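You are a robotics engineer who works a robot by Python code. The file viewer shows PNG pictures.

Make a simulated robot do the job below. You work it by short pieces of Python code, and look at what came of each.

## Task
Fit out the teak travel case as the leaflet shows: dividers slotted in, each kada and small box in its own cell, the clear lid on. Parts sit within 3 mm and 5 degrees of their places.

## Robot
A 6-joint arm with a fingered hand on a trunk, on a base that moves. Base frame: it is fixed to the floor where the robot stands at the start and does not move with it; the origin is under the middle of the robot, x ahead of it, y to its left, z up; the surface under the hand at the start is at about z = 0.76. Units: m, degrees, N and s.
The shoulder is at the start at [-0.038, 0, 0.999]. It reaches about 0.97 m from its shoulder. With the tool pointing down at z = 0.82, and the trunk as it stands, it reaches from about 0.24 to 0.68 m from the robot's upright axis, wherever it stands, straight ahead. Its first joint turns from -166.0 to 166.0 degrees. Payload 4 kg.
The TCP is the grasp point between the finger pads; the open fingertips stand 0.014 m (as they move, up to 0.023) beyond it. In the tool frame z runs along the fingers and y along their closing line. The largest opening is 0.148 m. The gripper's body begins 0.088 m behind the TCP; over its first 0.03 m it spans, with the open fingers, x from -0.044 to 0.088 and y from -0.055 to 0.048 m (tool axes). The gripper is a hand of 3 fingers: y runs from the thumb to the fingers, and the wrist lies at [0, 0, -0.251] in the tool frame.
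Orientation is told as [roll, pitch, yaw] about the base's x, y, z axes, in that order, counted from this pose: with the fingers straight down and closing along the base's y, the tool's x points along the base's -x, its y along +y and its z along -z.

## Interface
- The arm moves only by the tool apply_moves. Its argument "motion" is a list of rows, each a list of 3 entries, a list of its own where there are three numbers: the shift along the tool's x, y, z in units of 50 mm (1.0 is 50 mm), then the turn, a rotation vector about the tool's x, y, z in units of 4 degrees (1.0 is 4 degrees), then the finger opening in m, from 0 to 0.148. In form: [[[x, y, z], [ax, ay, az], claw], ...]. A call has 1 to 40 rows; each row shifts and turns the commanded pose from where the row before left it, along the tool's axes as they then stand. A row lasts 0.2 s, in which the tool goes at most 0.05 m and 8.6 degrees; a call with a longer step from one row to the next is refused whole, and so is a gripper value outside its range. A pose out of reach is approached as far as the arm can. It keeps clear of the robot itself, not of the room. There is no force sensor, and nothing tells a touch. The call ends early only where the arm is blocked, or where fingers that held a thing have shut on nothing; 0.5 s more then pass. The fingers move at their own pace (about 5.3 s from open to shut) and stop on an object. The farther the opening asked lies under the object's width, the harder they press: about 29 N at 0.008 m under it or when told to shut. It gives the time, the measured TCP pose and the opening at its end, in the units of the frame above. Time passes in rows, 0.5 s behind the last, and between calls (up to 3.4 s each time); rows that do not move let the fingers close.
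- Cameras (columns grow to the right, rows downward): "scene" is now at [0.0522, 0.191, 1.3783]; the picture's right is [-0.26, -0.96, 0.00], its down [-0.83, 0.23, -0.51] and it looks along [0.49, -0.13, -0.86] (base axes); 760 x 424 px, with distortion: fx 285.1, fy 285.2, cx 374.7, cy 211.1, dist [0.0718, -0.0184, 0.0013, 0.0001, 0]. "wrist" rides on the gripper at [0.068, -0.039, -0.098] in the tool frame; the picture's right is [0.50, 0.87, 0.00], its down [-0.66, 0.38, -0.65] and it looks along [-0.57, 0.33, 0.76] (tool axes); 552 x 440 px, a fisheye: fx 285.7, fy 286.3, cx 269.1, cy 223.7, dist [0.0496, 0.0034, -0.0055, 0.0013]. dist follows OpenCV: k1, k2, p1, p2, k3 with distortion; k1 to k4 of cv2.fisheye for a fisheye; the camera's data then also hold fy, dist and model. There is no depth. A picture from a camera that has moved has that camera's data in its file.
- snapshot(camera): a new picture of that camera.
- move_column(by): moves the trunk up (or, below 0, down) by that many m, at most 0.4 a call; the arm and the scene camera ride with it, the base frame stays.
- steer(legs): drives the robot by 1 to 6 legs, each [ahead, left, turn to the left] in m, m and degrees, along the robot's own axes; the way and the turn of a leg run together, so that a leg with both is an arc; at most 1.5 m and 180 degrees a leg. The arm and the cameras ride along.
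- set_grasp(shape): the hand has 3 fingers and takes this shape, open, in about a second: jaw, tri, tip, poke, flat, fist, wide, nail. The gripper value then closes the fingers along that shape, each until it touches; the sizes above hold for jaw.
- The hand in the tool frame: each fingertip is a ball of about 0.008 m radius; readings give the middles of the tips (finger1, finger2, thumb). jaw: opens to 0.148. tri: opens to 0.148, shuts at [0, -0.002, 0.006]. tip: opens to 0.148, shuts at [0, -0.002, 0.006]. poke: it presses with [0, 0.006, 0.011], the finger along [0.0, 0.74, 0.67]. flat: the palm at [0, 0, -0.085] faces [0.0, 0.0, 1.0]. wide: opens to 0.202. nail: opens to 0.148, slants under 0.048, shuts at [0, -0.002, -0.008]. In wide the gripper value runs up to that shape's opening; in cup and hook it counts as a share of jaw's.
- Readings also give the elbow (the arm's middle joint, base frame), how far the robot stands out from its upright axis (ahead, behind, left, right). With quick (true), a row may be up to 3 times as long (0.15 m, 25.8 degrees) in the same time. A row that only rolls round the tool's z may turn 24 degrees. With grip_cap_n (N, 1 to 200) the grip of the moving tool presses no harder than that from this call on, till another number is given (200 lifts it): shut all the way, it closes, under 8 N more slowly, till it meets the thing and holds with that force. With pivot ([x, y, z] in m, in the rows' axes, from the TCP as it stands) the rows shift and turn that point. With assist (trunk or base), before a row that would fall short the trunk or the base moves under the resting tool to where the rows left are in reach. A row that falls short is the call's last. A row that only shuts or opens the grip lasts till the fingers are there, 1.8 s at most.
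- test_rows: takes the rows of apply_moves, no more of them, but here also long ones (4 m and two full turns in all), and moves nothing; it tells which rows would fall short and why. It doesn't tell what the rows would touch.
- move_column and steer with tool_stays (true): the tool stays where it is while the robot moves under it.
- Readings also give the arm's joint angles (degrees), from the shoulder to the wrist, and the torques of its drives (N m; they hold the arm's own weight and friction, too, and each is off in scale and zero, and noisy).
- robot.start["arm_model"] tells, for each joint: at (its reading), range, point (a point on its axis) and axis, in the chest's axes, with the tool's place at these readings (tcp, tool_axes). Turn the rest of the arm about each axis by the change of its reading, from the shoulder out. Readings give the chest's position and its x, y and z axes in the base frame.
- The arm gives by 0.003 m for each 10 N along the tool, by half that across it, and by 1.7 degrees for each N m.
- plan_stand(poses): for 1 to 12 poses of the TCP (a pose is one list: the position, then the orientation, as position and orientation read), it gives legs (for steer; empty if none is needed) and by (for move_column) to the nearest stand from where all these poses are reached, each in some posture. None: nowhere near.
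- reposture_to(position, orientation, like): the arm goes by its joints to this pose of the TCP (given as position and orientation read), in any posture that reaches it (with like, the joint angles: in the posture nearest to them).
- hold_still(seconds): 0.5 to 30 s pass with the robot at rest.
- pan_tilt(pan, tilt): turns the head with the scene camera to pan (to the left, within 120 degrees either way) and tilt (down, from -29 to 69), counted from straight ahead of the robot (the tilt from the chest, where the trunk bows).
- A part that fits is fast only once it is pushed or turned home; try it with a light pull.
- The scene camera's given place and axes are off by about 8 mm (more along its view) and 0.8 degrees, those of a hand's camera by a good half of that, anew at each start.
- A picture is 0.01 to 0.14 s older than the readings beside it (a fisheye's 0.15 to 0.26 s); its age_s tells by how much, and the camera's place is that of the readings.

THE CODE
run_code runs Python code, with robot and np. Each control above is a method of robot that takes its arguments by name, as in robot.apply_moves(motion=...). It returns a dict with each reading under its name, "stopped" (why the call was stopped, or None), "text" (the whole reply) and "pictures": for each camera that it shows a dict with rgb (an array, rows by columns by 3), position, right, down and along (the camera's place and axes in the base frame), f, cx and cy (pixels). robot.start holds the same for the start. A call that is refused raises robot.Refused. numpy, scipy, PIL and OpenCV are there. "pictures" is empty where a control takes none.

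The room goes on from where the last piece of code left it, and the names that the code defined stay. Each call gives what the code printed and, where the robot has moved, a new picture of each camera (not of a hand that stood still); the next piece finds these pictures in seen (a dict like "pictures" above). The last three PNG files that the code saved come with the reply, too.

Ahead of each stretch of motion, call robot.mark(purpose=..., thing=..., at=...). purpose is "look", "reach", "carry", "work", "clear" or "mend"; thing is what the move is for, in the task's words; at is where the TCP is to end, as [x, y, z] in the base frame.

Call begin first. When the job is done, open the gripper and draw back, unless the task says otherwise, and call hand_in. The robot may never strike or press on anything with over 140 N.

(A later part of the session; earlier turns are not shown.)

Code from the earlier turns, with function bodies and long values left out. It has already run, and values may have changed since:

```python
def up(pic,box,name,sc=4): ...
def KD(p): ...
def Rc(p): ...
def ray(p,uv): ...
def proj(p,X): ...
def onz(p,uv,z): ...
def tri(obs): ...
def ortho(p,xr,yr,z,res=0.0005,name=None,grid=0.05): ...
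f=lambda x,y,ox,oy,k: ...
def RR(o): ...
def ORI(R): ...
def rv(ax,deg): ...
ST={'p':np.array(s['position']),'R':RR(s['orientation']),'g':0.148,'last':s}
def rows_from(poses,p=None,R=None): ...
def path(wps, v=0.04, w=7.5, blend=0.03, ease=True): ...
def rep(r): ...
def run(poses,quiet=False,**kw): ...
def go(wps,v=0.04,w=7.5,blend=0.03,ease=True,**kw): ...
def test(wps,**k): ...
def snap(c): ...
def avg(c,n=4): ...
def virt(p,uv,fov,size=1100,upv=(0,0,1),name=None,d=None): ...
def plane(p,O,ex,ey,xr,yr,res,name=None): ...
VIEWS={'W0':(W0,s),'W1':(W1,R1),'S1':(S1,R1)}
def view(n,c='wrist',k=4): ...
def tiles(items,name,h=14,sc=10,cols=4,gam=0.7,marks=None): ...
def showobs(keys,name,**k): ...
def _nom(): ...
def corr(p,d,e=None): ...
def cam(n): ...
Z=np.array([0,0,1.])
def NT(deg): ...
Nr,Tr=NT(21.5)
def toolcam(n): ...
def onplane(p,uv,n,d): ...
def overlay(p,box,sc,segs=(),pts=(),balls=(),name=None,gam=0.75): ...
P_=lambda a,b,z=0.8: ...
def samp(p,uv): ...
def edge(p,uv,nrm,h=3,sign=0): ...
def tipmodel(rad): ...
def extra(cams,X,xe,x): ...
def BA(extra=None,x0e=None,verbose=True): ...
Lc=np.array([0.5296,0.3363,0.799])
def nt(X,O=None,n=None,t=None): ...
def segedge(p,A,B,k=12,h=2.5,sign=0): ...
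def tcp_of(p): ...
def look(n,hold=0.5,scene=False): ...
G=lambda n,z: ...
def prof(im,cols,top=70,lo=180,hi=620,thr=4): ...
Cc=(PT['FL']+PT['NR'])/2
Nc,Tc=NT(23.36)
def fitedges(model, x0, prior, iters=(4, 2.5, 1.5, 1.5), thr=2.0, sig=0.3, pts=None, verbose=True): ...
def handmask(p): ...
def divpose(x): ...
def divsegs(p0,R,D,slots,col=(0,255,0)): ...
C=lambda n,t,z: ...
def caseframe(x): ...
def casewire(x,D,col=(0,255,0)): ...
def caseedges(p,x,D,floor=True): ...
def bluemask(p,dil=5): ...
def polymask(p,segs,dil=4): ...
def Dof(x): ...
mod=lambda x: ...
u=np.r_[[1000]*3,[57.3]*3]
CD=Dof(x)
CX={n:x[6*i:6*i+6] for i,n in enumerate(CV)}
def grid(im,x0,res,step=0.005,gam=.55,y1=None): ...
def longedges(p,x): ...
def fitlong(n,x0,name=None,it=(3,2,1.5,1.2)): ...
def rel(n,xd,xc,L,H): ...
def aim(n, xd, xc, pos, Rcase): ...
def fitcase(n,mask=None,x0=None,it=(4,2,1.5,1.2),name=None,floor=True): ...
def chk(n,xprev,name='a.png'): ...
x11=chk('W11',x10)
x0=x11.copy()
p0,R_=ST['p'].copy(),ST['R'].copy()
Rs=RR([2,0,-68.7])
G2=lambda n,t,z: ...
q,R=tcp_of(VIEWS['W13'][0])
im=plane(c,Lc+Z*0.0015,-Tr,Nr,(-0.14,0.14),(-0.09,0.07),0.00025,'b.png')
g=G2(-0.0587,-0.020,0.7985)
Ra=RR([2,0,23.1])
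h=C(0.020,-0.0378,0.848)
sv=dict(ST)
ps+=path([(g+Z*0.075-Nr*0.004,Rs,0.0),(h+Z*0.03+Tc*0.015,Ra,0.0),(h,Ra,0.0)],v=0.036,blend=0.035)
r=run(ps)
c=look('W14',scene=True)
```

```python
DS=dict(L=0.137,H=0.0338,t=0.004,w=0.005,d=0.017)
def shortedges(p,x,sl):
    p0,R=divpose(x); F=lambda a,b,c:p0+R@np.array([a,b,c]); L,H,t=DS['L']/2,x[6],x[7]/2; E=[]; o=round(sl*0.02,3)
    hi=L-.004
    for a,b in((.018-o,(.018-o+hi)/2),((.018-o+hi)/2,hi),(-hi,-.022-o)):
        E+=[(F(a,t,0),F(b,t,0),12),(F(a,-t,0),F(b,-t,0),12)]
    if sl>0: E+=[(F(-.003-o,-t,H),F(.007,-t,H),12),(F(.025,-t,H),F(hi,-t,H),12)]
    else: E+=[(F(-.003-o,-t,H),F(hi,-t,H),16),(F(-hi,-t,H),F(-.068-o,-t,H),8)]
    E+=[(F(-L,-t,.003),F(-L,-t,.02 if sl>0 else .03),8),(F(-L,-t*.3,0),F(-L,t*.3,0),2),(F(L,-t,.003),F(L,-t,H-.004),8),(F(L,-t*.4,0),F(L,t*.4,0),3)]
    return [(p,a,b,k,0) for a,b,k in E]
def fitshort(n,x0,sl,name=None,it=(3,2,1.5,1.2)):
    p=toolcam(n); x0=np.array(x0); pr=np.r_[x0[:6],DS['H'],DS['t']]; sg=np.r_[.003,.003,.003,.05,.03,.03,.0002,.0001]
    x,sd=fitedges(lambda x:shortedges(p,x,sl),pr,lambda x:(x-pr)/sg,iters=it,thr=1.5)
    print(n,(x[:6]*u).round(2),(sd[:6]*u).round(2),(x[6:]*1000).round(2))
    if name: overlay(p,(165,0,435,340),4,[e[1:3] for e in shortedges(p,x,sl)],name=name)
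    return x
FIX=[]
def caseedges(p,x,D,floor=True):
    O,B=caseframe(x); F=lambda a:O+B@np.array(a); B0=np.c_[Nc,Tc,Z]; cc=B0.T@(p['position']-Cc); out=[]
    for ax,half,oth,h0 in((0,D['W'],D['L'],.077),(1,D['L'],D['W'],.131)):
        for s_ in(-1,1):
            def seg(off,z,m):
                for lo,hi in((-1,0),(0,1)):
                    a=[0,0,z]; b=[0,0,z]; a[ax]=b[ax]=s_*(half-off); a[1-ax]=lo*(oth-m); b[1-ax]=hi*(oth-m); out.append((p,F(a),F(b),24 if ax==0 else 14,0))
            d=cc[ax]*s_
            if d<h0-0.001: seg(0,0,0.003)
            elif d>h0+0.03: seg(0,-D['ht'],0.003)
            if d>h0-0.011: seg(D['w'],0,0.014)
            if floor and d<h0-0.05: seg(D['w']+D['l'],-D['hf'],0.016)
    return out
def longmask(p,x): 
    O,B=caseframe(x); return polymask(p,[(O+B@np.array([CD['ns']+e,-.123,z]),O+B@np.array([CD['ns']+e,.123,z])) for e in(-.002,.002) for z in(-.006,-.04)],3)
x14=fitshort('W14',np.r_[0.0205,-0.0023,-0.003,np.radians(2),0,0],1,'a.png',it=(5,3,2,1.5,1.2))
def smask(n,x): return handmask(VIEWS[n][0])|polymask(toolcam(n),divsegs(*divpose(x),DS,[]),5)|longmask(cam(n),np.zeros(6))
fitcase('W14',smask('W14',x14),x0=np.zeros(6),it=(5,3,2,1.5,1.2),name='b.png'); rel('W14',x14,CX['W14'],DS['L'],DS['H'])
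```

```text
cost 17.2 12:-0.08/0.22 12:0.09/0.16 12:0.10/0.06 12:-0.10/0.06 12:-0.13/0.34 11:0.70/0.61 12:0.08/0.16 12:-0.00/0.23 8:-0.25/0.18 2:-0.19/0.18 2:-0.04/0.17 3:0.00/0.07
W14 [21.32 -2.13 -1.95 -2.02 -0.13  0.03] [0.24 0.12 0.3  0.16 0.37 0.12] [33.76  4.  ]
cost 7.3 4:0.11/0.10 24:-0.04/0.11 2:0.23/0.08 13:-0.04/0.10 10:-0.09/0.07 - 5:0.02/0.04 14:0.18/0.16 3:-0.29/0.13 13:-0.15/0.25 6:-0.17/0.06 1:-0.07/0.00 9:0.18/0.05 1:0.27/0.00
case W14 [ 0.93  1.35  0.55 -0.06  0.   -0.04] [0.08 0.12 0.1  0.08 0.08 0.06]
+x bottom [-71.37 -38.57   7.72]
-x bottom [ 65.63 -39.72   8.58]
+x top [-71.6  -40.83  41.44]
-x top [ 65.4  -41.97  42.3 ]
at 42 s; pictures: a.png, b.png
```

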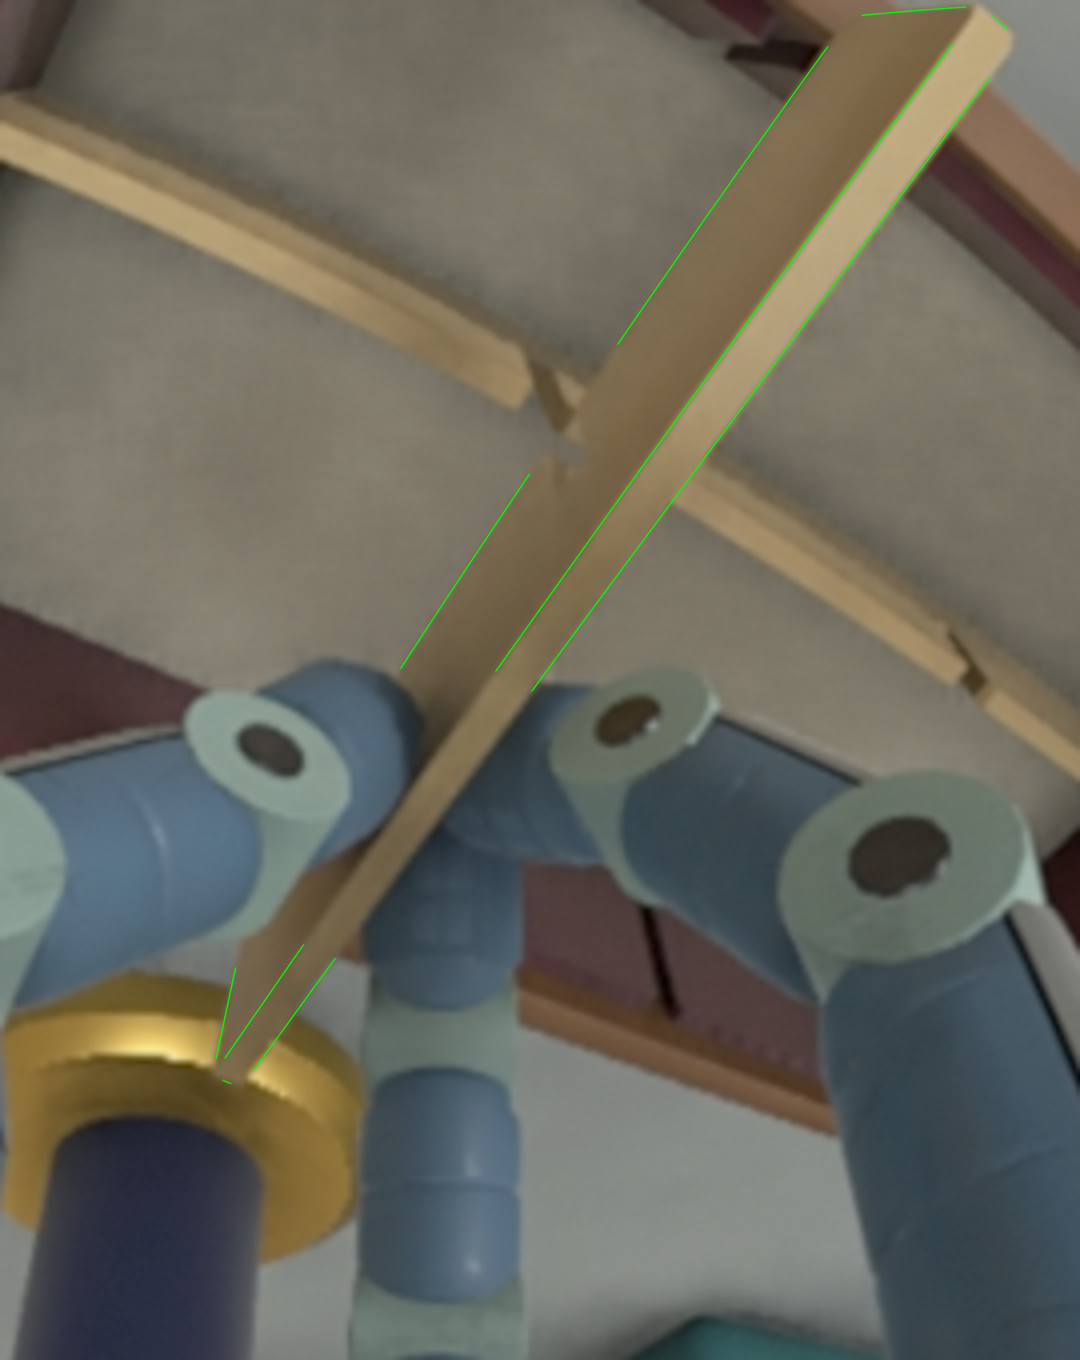

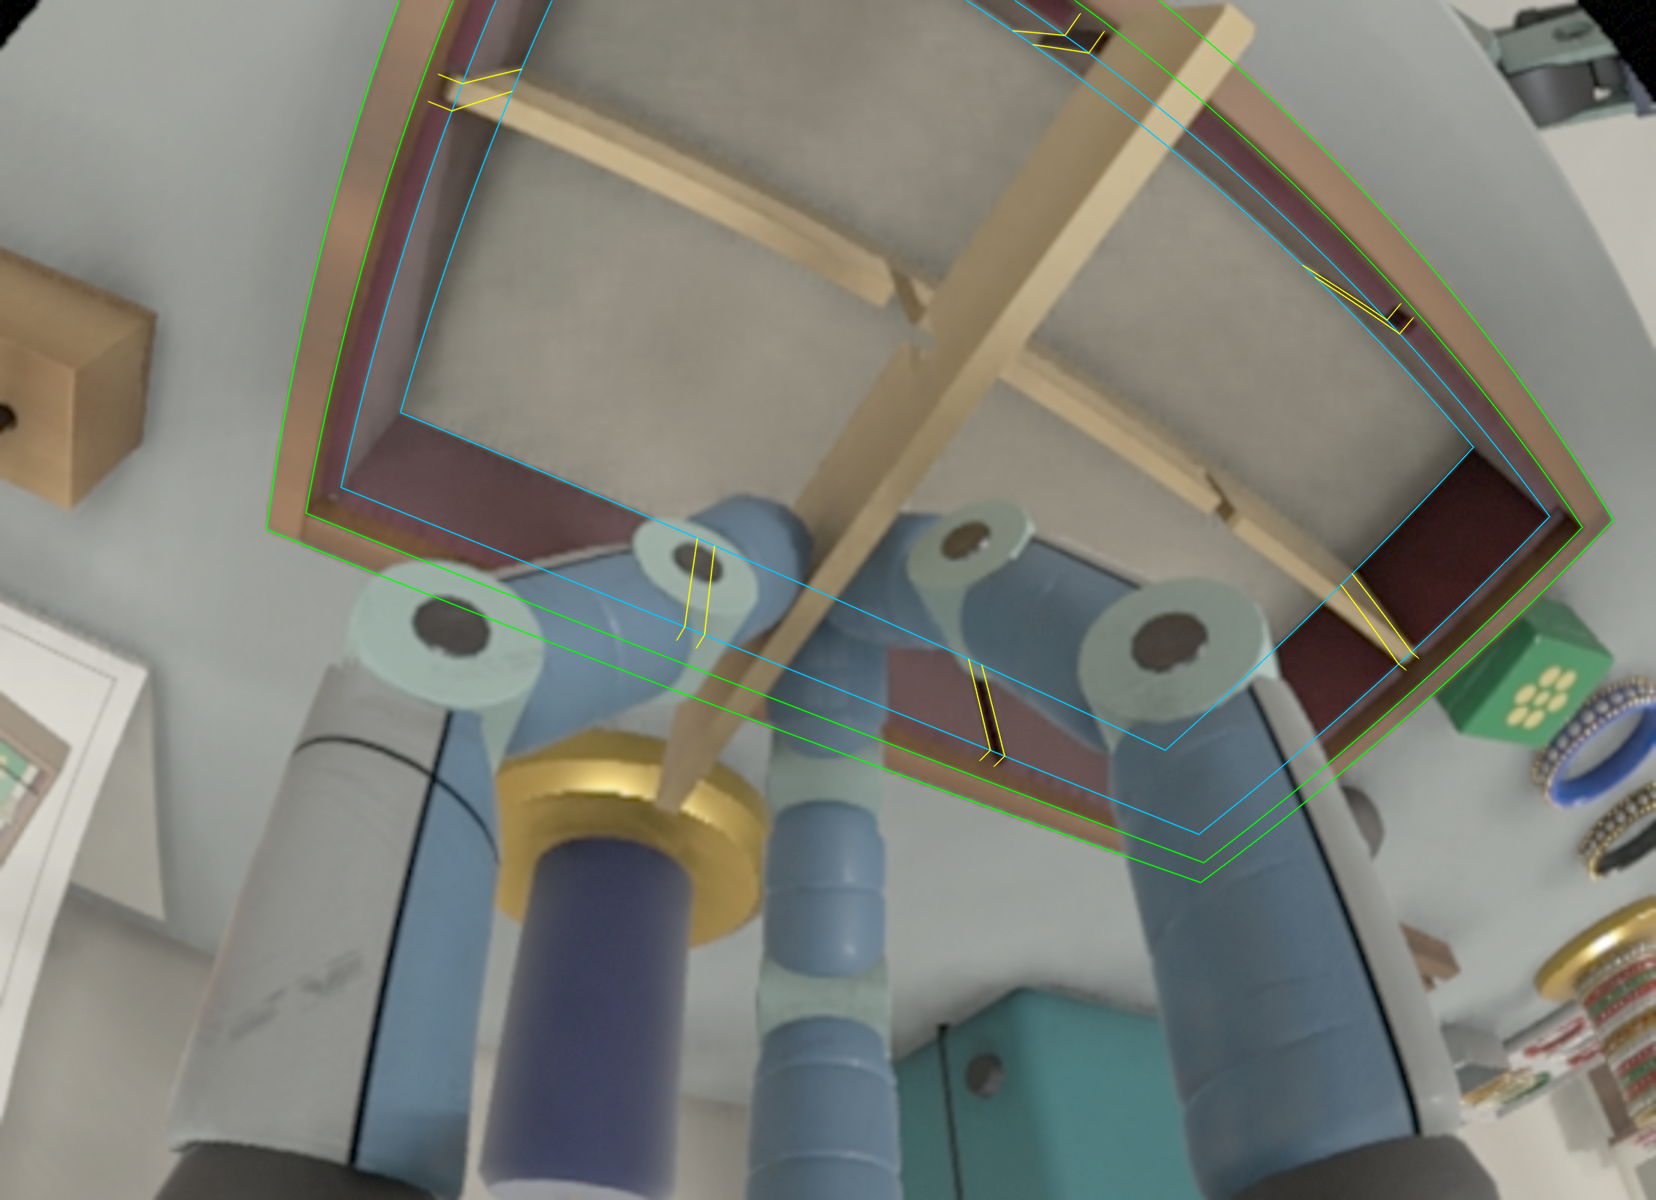

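```python
RS1=np.diag([-1.,1,-1])
q,R=aim('W14',x14,CX['W14'],(0,-CD['ts'],DS['H']+0.002),RS1); print(q,ORI(R))
r=go([(q,R,0.0)],v=0.005,w=2)
def chks(n,xprev,sl,name='a.png',xc0=None):
    c=look(n); x=fitshort(n,xprev,sl,it=(4,2.5,1.5,1.2))
    fitcase(n,smask(n,x),x0=np.zeros(6) if xc0 is None else xc0,it=(5,3,2,1.5,1.2)); rel(n,x,CX[n],DS['L'],DS['H'])
    overlay(c,(190,0,450,300),4,name=name,gam=.6); return x
x15=chks('W15',x14,1)
```

```text
[ 0.5501 -0.1109  0.8417] [-1.8325  0.3756 23.5531]
t 43.3 stopped None pos [0.5496, -0.1123, 0.8426] ori [-2.0, 0.5, 23.4] gap 0.0022
  cmd [ 0.5501 -0.1109  0.8417] [-1.8325  0.3756 23.5531] err mm [-0.5 -1.4  0.9]
  tips [[0.0045, 0.0055, 0.0042], [-0.0045, 0.0054, 0.0049], [-0.0005, -0.0098, 0.0054]] 
  q [10.6, 31.9, 0.0, 79.5, 0.2, 56.8, -123.8] tq [0.36, -21.76, 1.01, -7.34, -0.03, -0.02, -0.07] base [-0.0005, 0.0036, -0.2] trunk [-0.148, 0.169]
W15 tcp [ 0.5499 -0.1124  0.8425] [-2.01  0.59 23.29] err mm [-0.18 -1.52  0.84] rot err [-0.25  0.13 -0.26] gap 0.0022 tips [[0.0045, 0.0055, 0.0042], [-0.0045, 0.0054, 0.0049], [-0.0005, -0.0098, 0.0054]]
cost 9.9 12:-0.01/0.33 12:0.07/0.12 12:0.02/0.07 12:-0.06/0.08 12:-0.03/0.21 9:0.08/0.32 12:0.14/0.12 12:-0.06/0.15 8:-0.13/0.18 2:-0.15/0.12 4:-0.06/0.28 3:0.01/0.03
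W15 [21.38 -2.02 -1.88 -1.97 -0.08  0.04] [0.23 0.11 0.27 0.15 0.34 0.11] [33.78  4.04]
cost 8.0 4:0.13/0.14 22:-0.06/0.15 2:0.24/0.08 12:-0.09/0.11 9:-0.14/0.11 - 4:0.01/0.15 14:0.17/0.06 3:-0.11/0.09 14:-0.08/0.18 5:-0.25/0.09 2:-0.13/0.10 9:0.15/0.08 1:0.27/0.00
case W15 [ 1.1   0.29  0.55  0.04  0.08 -0.09] [0.09 0.13 0.1  0.08 0.1  0.06]
+x bottom [-68.9  -40.4    2.88]
-x bottom [ 68.1  -40.45   1.85]
+x top [-68.65 -40.36  36.68]
-x top [ 68.35 -40.41  35.65]
at 44 s; pictures: scene, wrist, a.png
```

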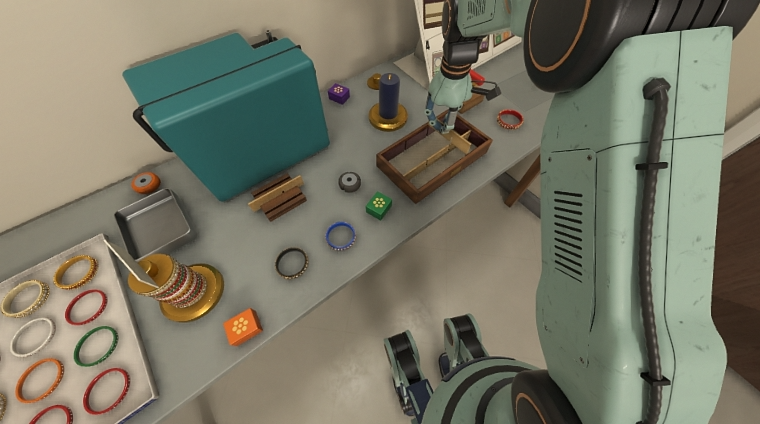

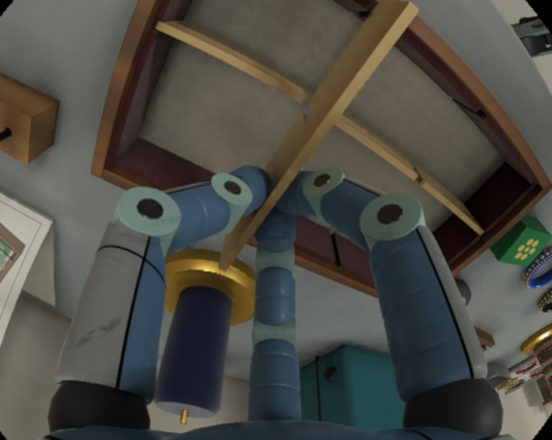

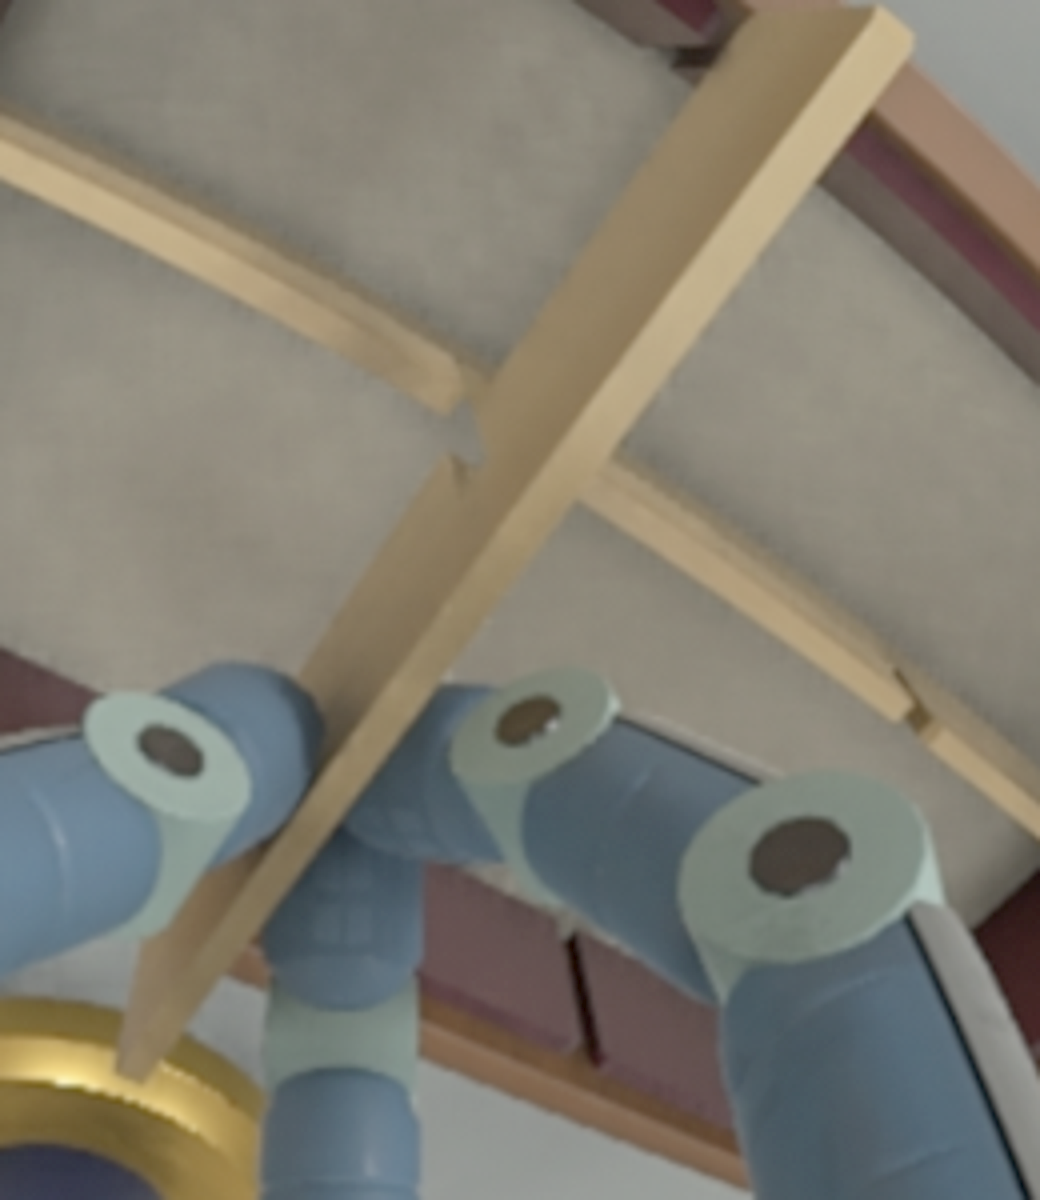

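```python
robot.mark(purpose='work',thing='short divider',at=(ST['p']-Z*0.043).tolist())
q=ST['p']+Nc*0.0004; R=rv(Tc,-0.2)@ST['R']
r=go([(q-Z*0.0012,R,0.0),(q-Z*0.017,R,0.0)],v=0.003,w=1,blend=0.0005)
x16=chks('W16',x15,1)
```

```text
t 45.6 stopped None pos [0.5499, -0.1122, 0.8259] ori [-1.9, 0.5, 23.5] gap 0.0021
  cmd [ 0.5505 -0.1107  0.8247] [-1.8332  0.1756 23.5531] err mm [-0.6 -1.5  1.2]
  tips [[0.0045, 0.0055, 0.0042], [-0.0045, 0.0054, 0.0049], [-0.0005, -0.0098, 0.0054]] 
  q [10.5, 33.2, 0.0, 80.1, 0.2, 55.0, -123.7] tq [-0.36, -22.01, 0.87, -7.14, 0.04, -0.06, -0.08] base [-0.0005, 0.0036, -0.2] trunk [-0.148, 0.169]
W16 tcp [ 0.55   -0.1127  0.8255] [-2.01  0.5  23.34] err mm [-0.46 -1.98  0.84] rot err [-0.29  0.23 -0.21] gap 0.0021 tips [[0.0045, 0.0055, 0.0042], [-0.0045, 0.0054, 0.0049], [-0.0005, -0.0098, 0.0054]]
cost 10.5 12:0.02/0.23 12:0.05/0.10 12:-0.02/0.08 12:-0.08/0.06 12:0.09/0.19 12:0.06/0.20 12:0.11/0.29 12:0.06/0.30 8:-0.20/0.18 2:-0.17/0.16 6:0.09/0.29 3:0.03/0.01
W16 [21.24 -2.05 -2.16 -1.92  0.1   0.1 ] [0.25 0.12 0.31 0.16 0.39 0.13] [33.73  4.05]
cost 8.7 6:0.06/0.04 16:-0.01/0.08 4:0.18/0.13 13:-0.02/0.08 7:-0.16/0.11 12:-0.21/0.32 4:-0.09/0.07 14:0.21/0.09 2:-0.14/0.13 13:-0.01/0.13 3:-0.26/0.05 3:-0.20/0.06 9:0.24/0.07 -
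case W16 [ 0.57 -0.4  -0.19  0.01 -0.01 -0.02] [0.08 0.12 0.08 0.07 0.08 0.06]
+x bottom [-68.37 -40.   -12.92]
-x bottom [ 68.63 -40.23 -14.39]
+x top [-68.   -39.94  20.88]
-x top [ 68.99 -40.17  19.41]
at 46 s; pictures: scene, wrist, a.png
```

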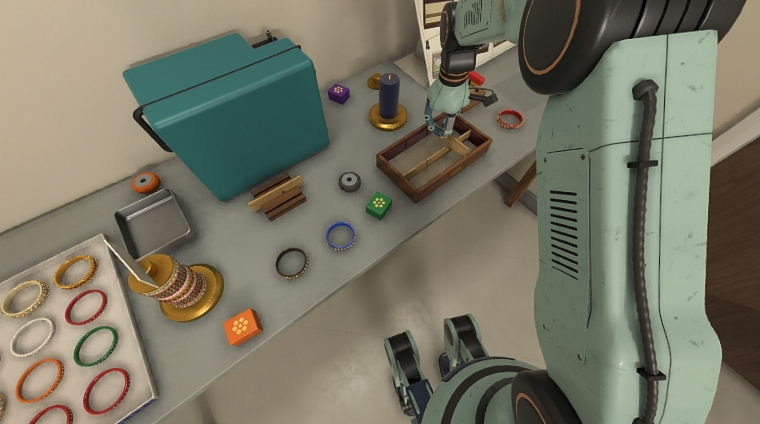

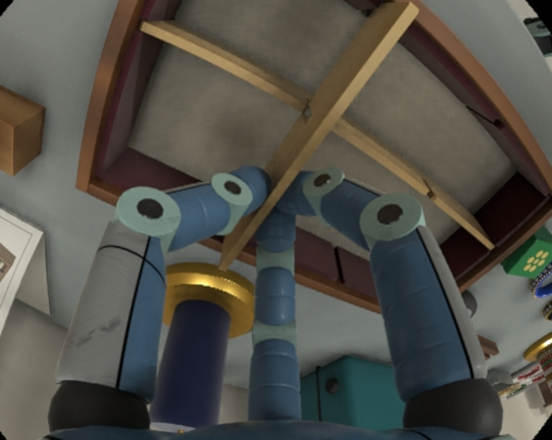

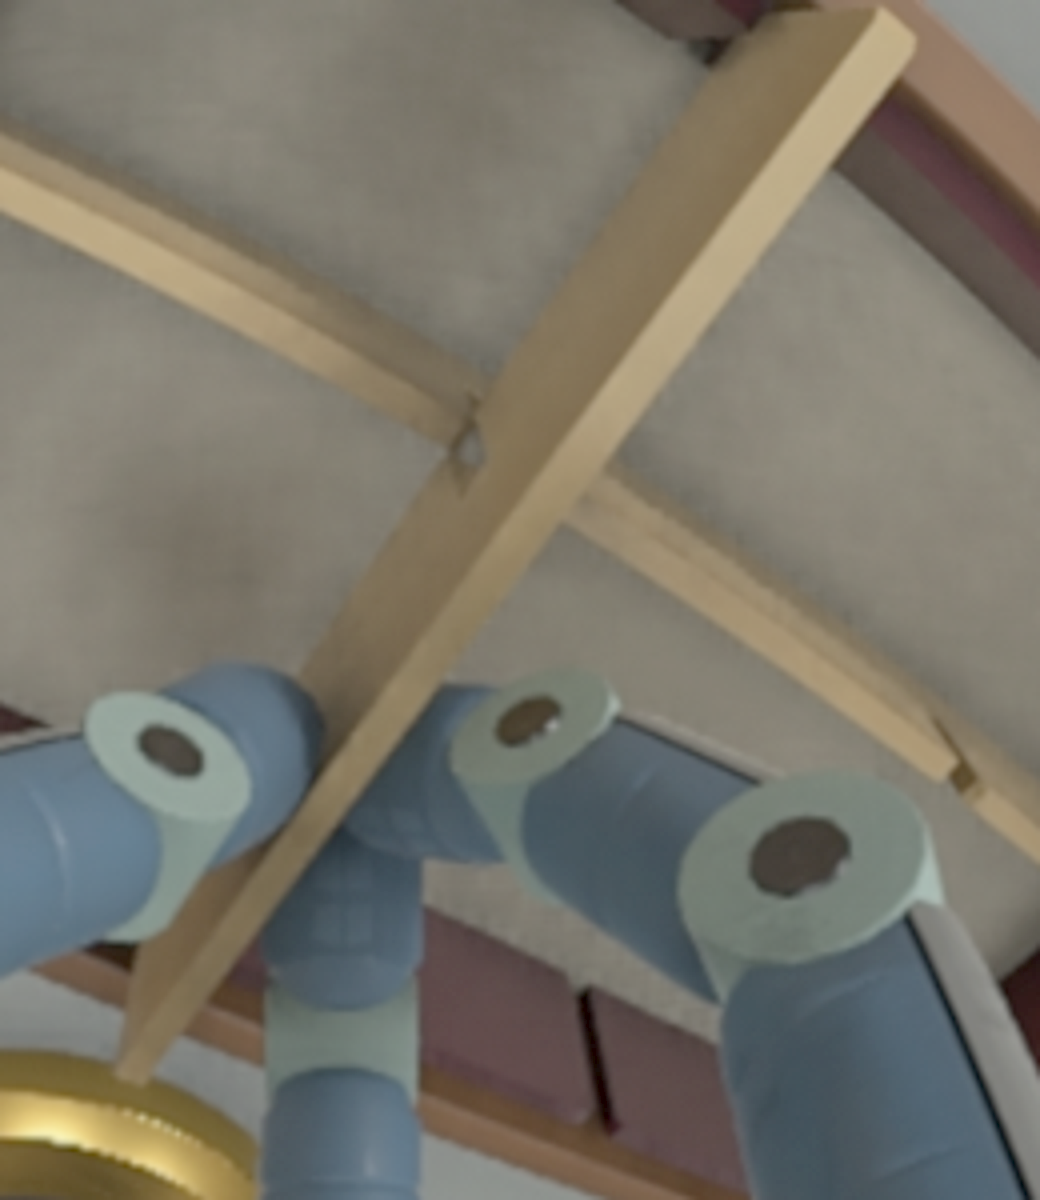

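```python
q=ST['p']-Nc*0.0002-Tc*0.0003-Z*0.0272; R=rv(Tc,-0.4)@ST['R']
r=go([(q,R,0.0)],v=0.005,w=1)
x17=chks('W17',x16,1)
```

```text
t 48.2 stopped None pos [0.5501, -0.1118, 0.7977] ori [-1.9, -0.2, 23.4] gap 0.0021
  cmd [ 0.5504 -0.1111  0.7975] [-1.8345 -0.2244 23.5531] err mm [-0.3 -0.7  0.2]
  tips [[0.0045, 0.0055, 0.0042], [-0.0045, 0.0054, 0.0049], [-0.0005, -0.0098, 0.0054]] 
  q [10.5, 35.1, 0.0, 81.4, 0.8, 51.1, -124.2] tq [0.33, -22.24, 0.81, -6.53, 0.05, -0.2, -0.12] base [-0.0005, 0.0036, -0.2] trunk [-0.148, 0.169]
W17 tcp [ 0.5506 -0.1116  0.7979] [-1.9  -0.17 23.36] err mm [ 0.18 -0.58  0.4 ] rot err [-0.09  0.02 -0.2 ] gap 0.0021 tips [[0.0045, 0.0055, 0.0042], [-0.0045, 0.0054, 0.0049], [-0.0005, -0.0098, 0.0054]]
cost 31.1 12:-0.05/0.13 12:-0.10/0.10 12:0.09/0.08 12:-0.03/0.04 12:0.08/0.08 12:-0.25/0.18 11:-0.79/0.61 9:0.22/0.68 8:0.69/0.13 2:0.41/0.17 6:-0.24/0.31 3:-0.19/0.10
W17 [20.79 -1.42 -0.74 -2.73 -0.48  0.35] [0.27 0.14 0.36 0.22 0.41 0.14] [33.95  4.12]
cost 11.4 6:0.14/0.12 5:-0.06/0.10 9:0.19/0.20 13:0.08/0.06 1:-0.69/0.00 12:-0.37/0.14 4:0.02/0.02 14:0.16/0.09 2:-0.31/0.03 13:-0.08/0.16 2:-0.23/0.04 4:-0.12/0.05 9:0.25/0.08 -
case W17 [ 0.99  0.47 -0.22 -0.02 -0.11  0.07] [0.1  0.14 0.07 0.06 0.09 0.08]
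+x bottom [-66.8  -38.64 -43.63]
-x bottom [ 70.19 -39.64 -42.32]
+x top [-67.13 -39.13  -9.84]
-x top [ 69.86 -40.14  -8.53]
at 49 s; pictures: scene, wrist, a.png
```

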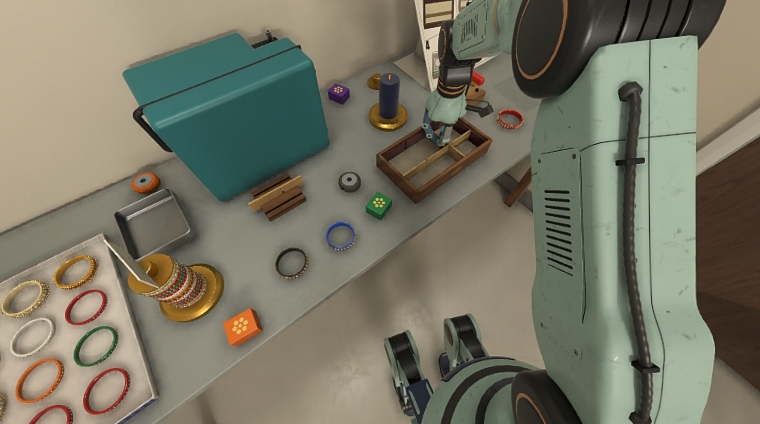

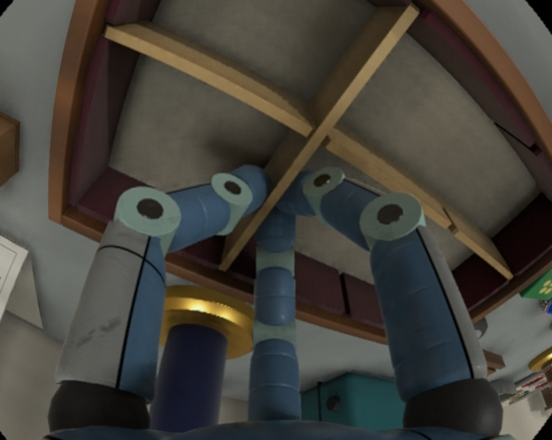

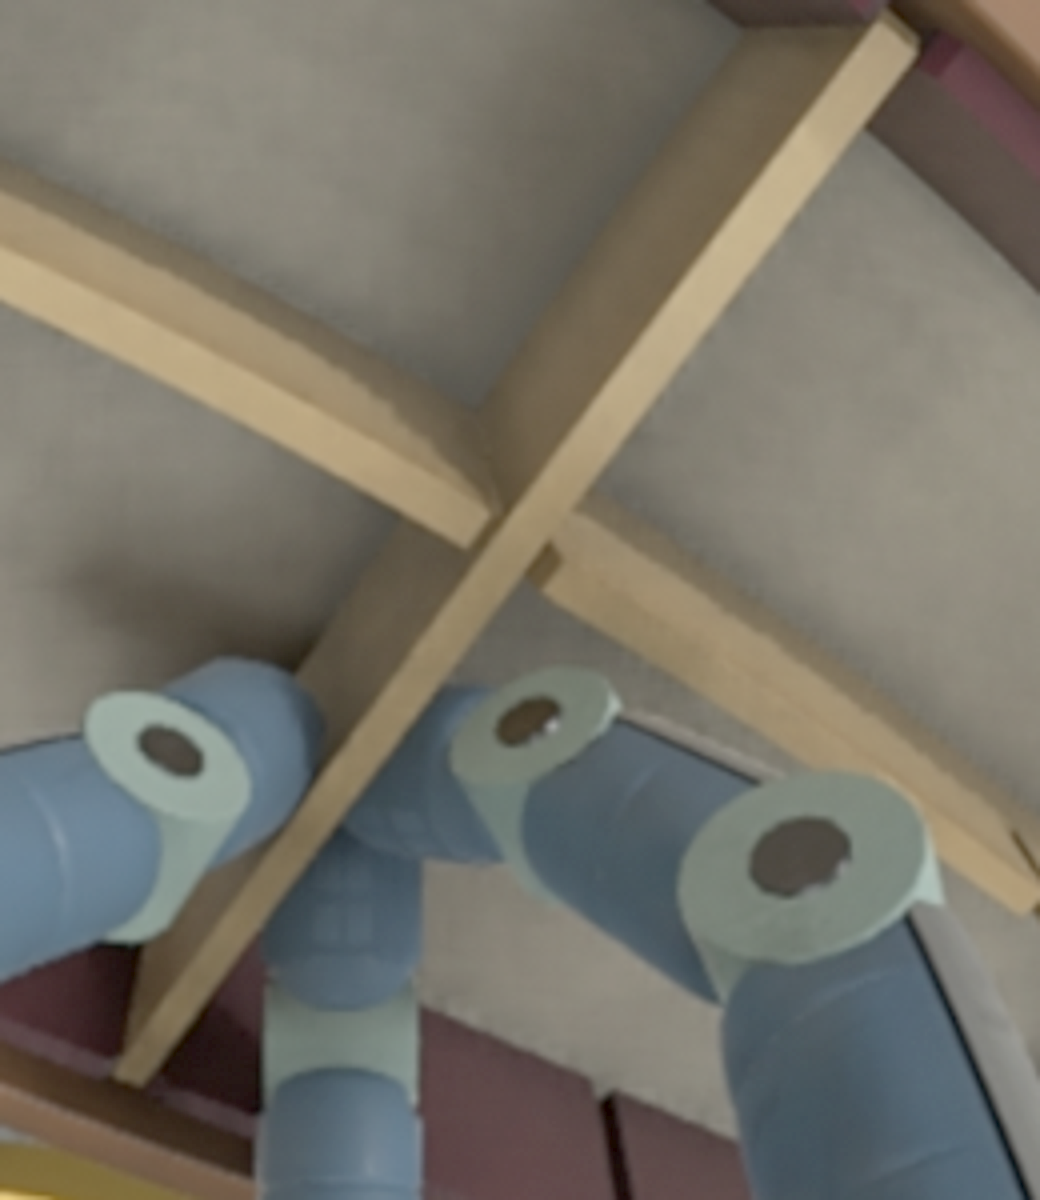

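```python
def chain(*parts):
    sv=dict(ST); out=[]
    for pt in parts:
        ps=pt if isinstance(pt,list) else path(pt[0],**pt[1]); out+=ps; ST['p'],ST['R'],ST['g']=np.array(ps[-1][0]),ps[-1][1],ps[-1][2]
    ST.update(sv); return out
p0,R_=ST['p'].copy(),ST['R'].copy()
robot.mark(purpose='clear',thing='short divider',at=(p0+Z*0.03).tolist())
r=run(chain([(p0,R_,0.018)],([(p0+Z*0.03,R_,0.018)],dict(v=0.02))),quiet=True)
Rs=RR([1.5,0,-68.7]); g=G2(-0.0318+0.0036,0.020,0.7985)
robot.mark(purpose='reach',thing='short divider',at=g.tolist())
r=go([(p0+Z*0.06+Tc*0.02,rv(Z,-8)@R_,0.028),(g+Z*0.06-Nr*0.004,Rs,0.028),(g+Z*0.024,Rs,0.028)],v=0.038,blend=0.04)
c=look('W18'); q,R=tcp_of(VIEWS['W18'][0]); print(nt(q),nt(ST['last']['position']),nt(ST['p']))
im=plane(c,Lc+Z*0.0015,-Tr,Nr,(-0.14,0.14),(-0.09,0.07),0.00025,'b.png'); prof(im,((300,360),(380,420)))
```

```text
t 54.2 stopped None pos [0.4961, 0.344, 0.8223] ori [1.4, 0.0, -68.4] gap 0.0263
  cmd [0.496  0.3446 0.8225] [  1.5   0.  -68.7] err mm [ 0.1 -0.6 -0.2]
  tips [[0.0192, 0.0113, 0.0061], [-0.0196, 0.0108, 0.0052], [-0.0002, -0.0225, 0.0065]] 
  q [-34.2, 40.3, 0.0, 70.0, -7.8, 59.1, 15.9] tq [-2.47, -24.16, 1.02, -6.69, 0.19, -0.16, -0.13] base [-0.0005, 0.0036, -0.2] trunk [-0.148, 0.169]
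W18 tcp [0.4965 0.3444 0.8223] [  1.47  -0.08 -69.02] err mm [ 0.48 -0.13 -0.17] rot err [-0.08  0.   -0.32] gap 0.0263 tips [[0.0192, 0.0113, 0.0061], [-0.0196, 0.0108, 0.0052], [-0.0002, -0.0225, 0.0065]]
[[-0.0278  0.0197  0.8223]] [[-0.0284  0.0193  0.8225]] [[-0.0282  0.02    0.8225]]
cols 300 360 [(12.25, 13), (-0.5, -8), (-14.5, 6), (-29.75, 37), (-34.0, -9), (-39.75, -4), (-41.25, -10), (-66.5, 8), (-75.25, 11)]
cols 380 420 [(24.0, 6), (22.25, -4), (10.0, 14), (4.75, -7), (0.0, 9), (-4.25, -17), (-18.5, -7), (-29.75, 33), (-34.25, -5), (-36.75, -4), (-38.75, -8), (-39.75, -9), (-41.0, 10), (-60.5, -15), (-61.5, 7), (-65.25, -5), (-66.5, 23), (-75.5, 19)]
at 55 s; pictures: scene, wrist, b.png
```

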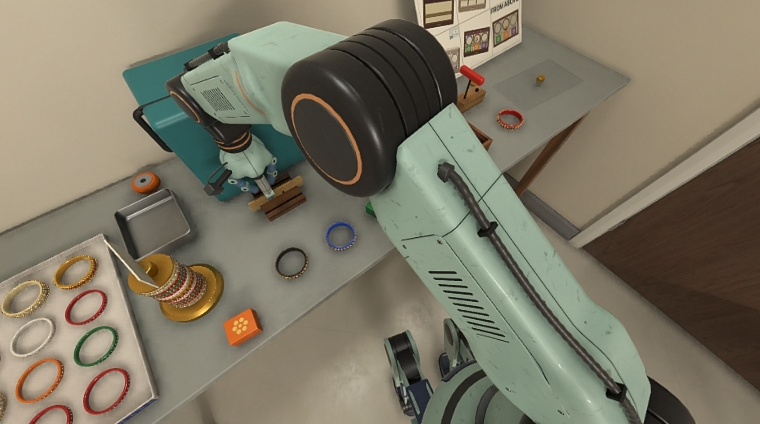

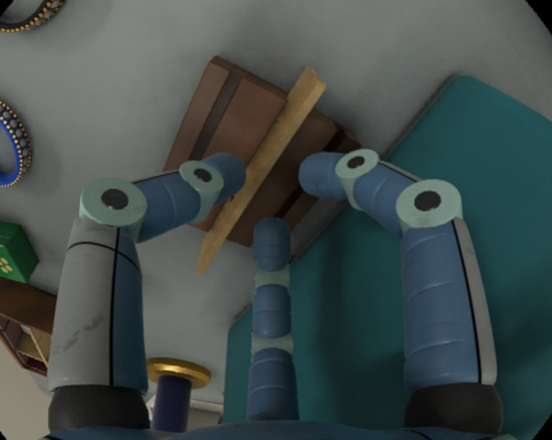

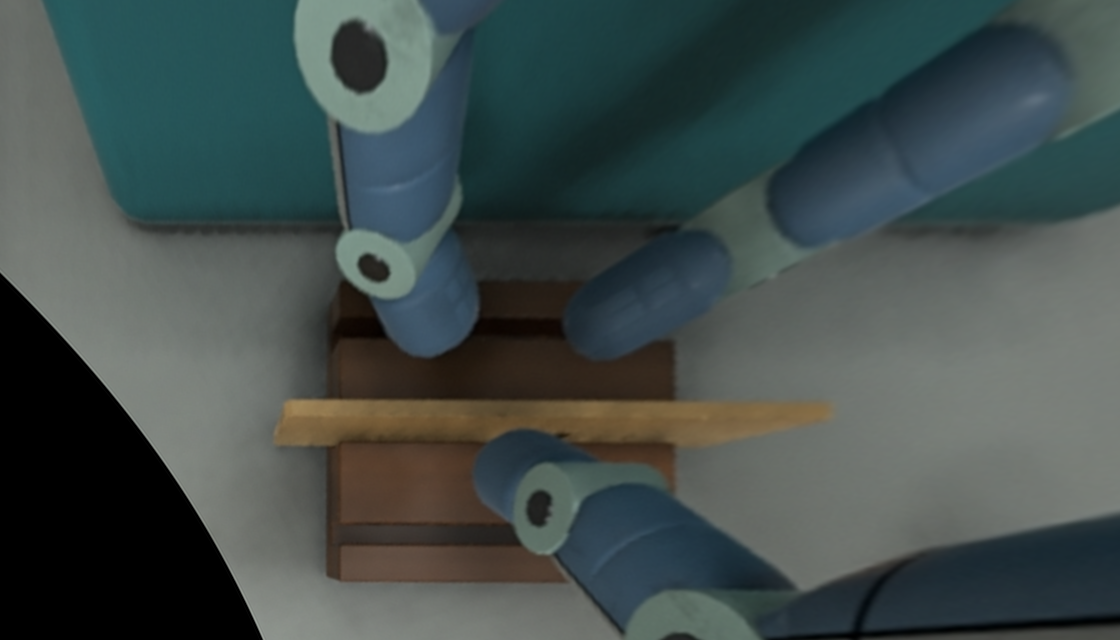

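```python
g=G2(-0.0297,0.020,0.7985); Rs=RR([1.0,0,-68.5])
r=run(path([(g,Rs,0.028)],v=0.012)+[(g,Rs,0.0)]*2,grip_cap_n=16)
assert 0.0005<r['finger_gap']<0.008
Rb=RR([0,0,23.3-180]); h=C(0.021,0.0392,0.848)
robot.mark(purpose='carry',thing='short divider',at=C(0.021,0.0392,0.798).tolist())
r=run(chain(([(g+Z*0.018,Rs,0.0)],dict(v=0.009,ease=False)),([(g+Z*0.072-Nr*0.012,Rs,0.0),(h+Z*0.03+Tc*0.012,Rb,0.0),(h,Rb,0.0)],dict(v=0.036,blend=0.035))))
c=look('W19',scene=True)
x19=fitshort('W19',np.r_[-0.0198,-0.0022,-0.002,0,0,0],-1,'a.png',it=(5,3,2,1.5,1.2))
def shortmask(p,t): 
    O,B=caseframe(np.zeros(6)); return polymask(p,[(O+B@np.array([-.069,t+e,z]),O+B@np.array([.069,t+e,z])) for e in(-.002,.002) for z in(-.006,-.04)],3)
def smask(n,x): return handmask(VIEWS[n][0])|polymask(toolcam(n),divsegs(*divpose(x),DS,[]),5)|longmask(cam(n),np.zeros(6))|shortmask(cam(n),-.0405)
fitcase('W19',smask('W19',x19),x0=np.zeros(6),it=(5,3,2,1.5,1.2),name='b.png'); rel('W19',x19,CX['W19'],DS['L'],DS['H'])
```

```text
t 57.5 stopped None pos [0.495, 0.3429, 0.7979] ori [1.5, -0.1, -68.4] gap 0.0023
  cmd [0.4946 0.344  0.7985] [  1.    0.  -68.5] err mm [ 0.4 -1.1 -0.6]
  tips [[0.0062, 0.0037, 0.0046], [-0.0049, 0.0037, 0.0052], [0.0002, -0.0102, 0.0068]] 
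  q [-34.0, 41.8, 0.0, 71.5, -8.0, 56.2, 16.2] tq [-3.12, -24.04, 0.7, -6.81, 0.09, -0.14, -0.12] base [-0.0005, 0.0036, -0.2] trunk [-0.148, 0.169]
t 61.6 stopped None pos [0.5175, -0.0429, 0.8473] ori [0.2, -0.3, -156.5] gap 0.0023
  cmd [ 0.5181 -0.0419  0.848 ] [   0.     0.  -156.7] err mm [-0.6 -1.  -0.7]
  tips [[0.0062, 0.0037, 0.0046], [-0.0049, 0.0037, 0.0052], [0.0002, -0.0102, 0.0068]] 
  q [4.5, 26.0, 0.0, 89.2, 0.8, 53.6, 61.7] tq [-0.41, -20.86, 0.98, -6.59, 0.01, -0.18, -0.05] base [-0.0005, 0.0036, -0.2] trunk [-0.148, 0.169]
W19 tcp [ 0.5172 -0.0412  0.8487] [   0.19   -0.13 -156.51] err mm [-0.83  0.63  0.68] rot err [-0.23  0.04  0.19] gap 0.0023 tips [[0.0062, 0.0037, 0.0046], [-0.0049, 0.0037, 0.0052], [0.0002, -0.0102, 0.0068]]
cost 16.0 12:0.12/0.29 12:-0.01/0.19 12:-0.17/0.21 12:0.10/0.17 12:-0.01/0.19 12:-0.33/0.20 16:-0.07/0.25 8:0.08/0.15 8:0.16/0.29 2:0.09/0.06 7:-0.19/0.29 3:-0.23/0.04
W19 [-18.04  -1.95  -2.01  -1.21  -0.63   0.03] [0.08 0.16 0.4  0.16 0.28 0.1 ] [33.83  4.03]
cost 10.1 15:0.01/0.11 7:-0.10/0.25 8:0.05/0.13 - 17:-0.01/0.12 19:0.03/0.11 2:-0.08/0.06 7:0.17/0.06 1:-0.19/0.00 6:-0.08/0.13 14:0.07/0.11 11:0.06/0.10 5:-0.02/0.17 11:-0.27/0.35
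case W19 [-0.14  1.16  1.01  0.21 -0.11 -0.1 ] [0.06 0.15 0.13 0.09 0.07 0.04]
+x bottom [70.58 40.28  6.79]
-x bottom [-66.4   39.83   8.84]
+x top [71.08 41.24 40.57]
-x top [-65.9   40.79  42.62]
at 62 s; pictures: scene, wrist, a.png, b.png
```

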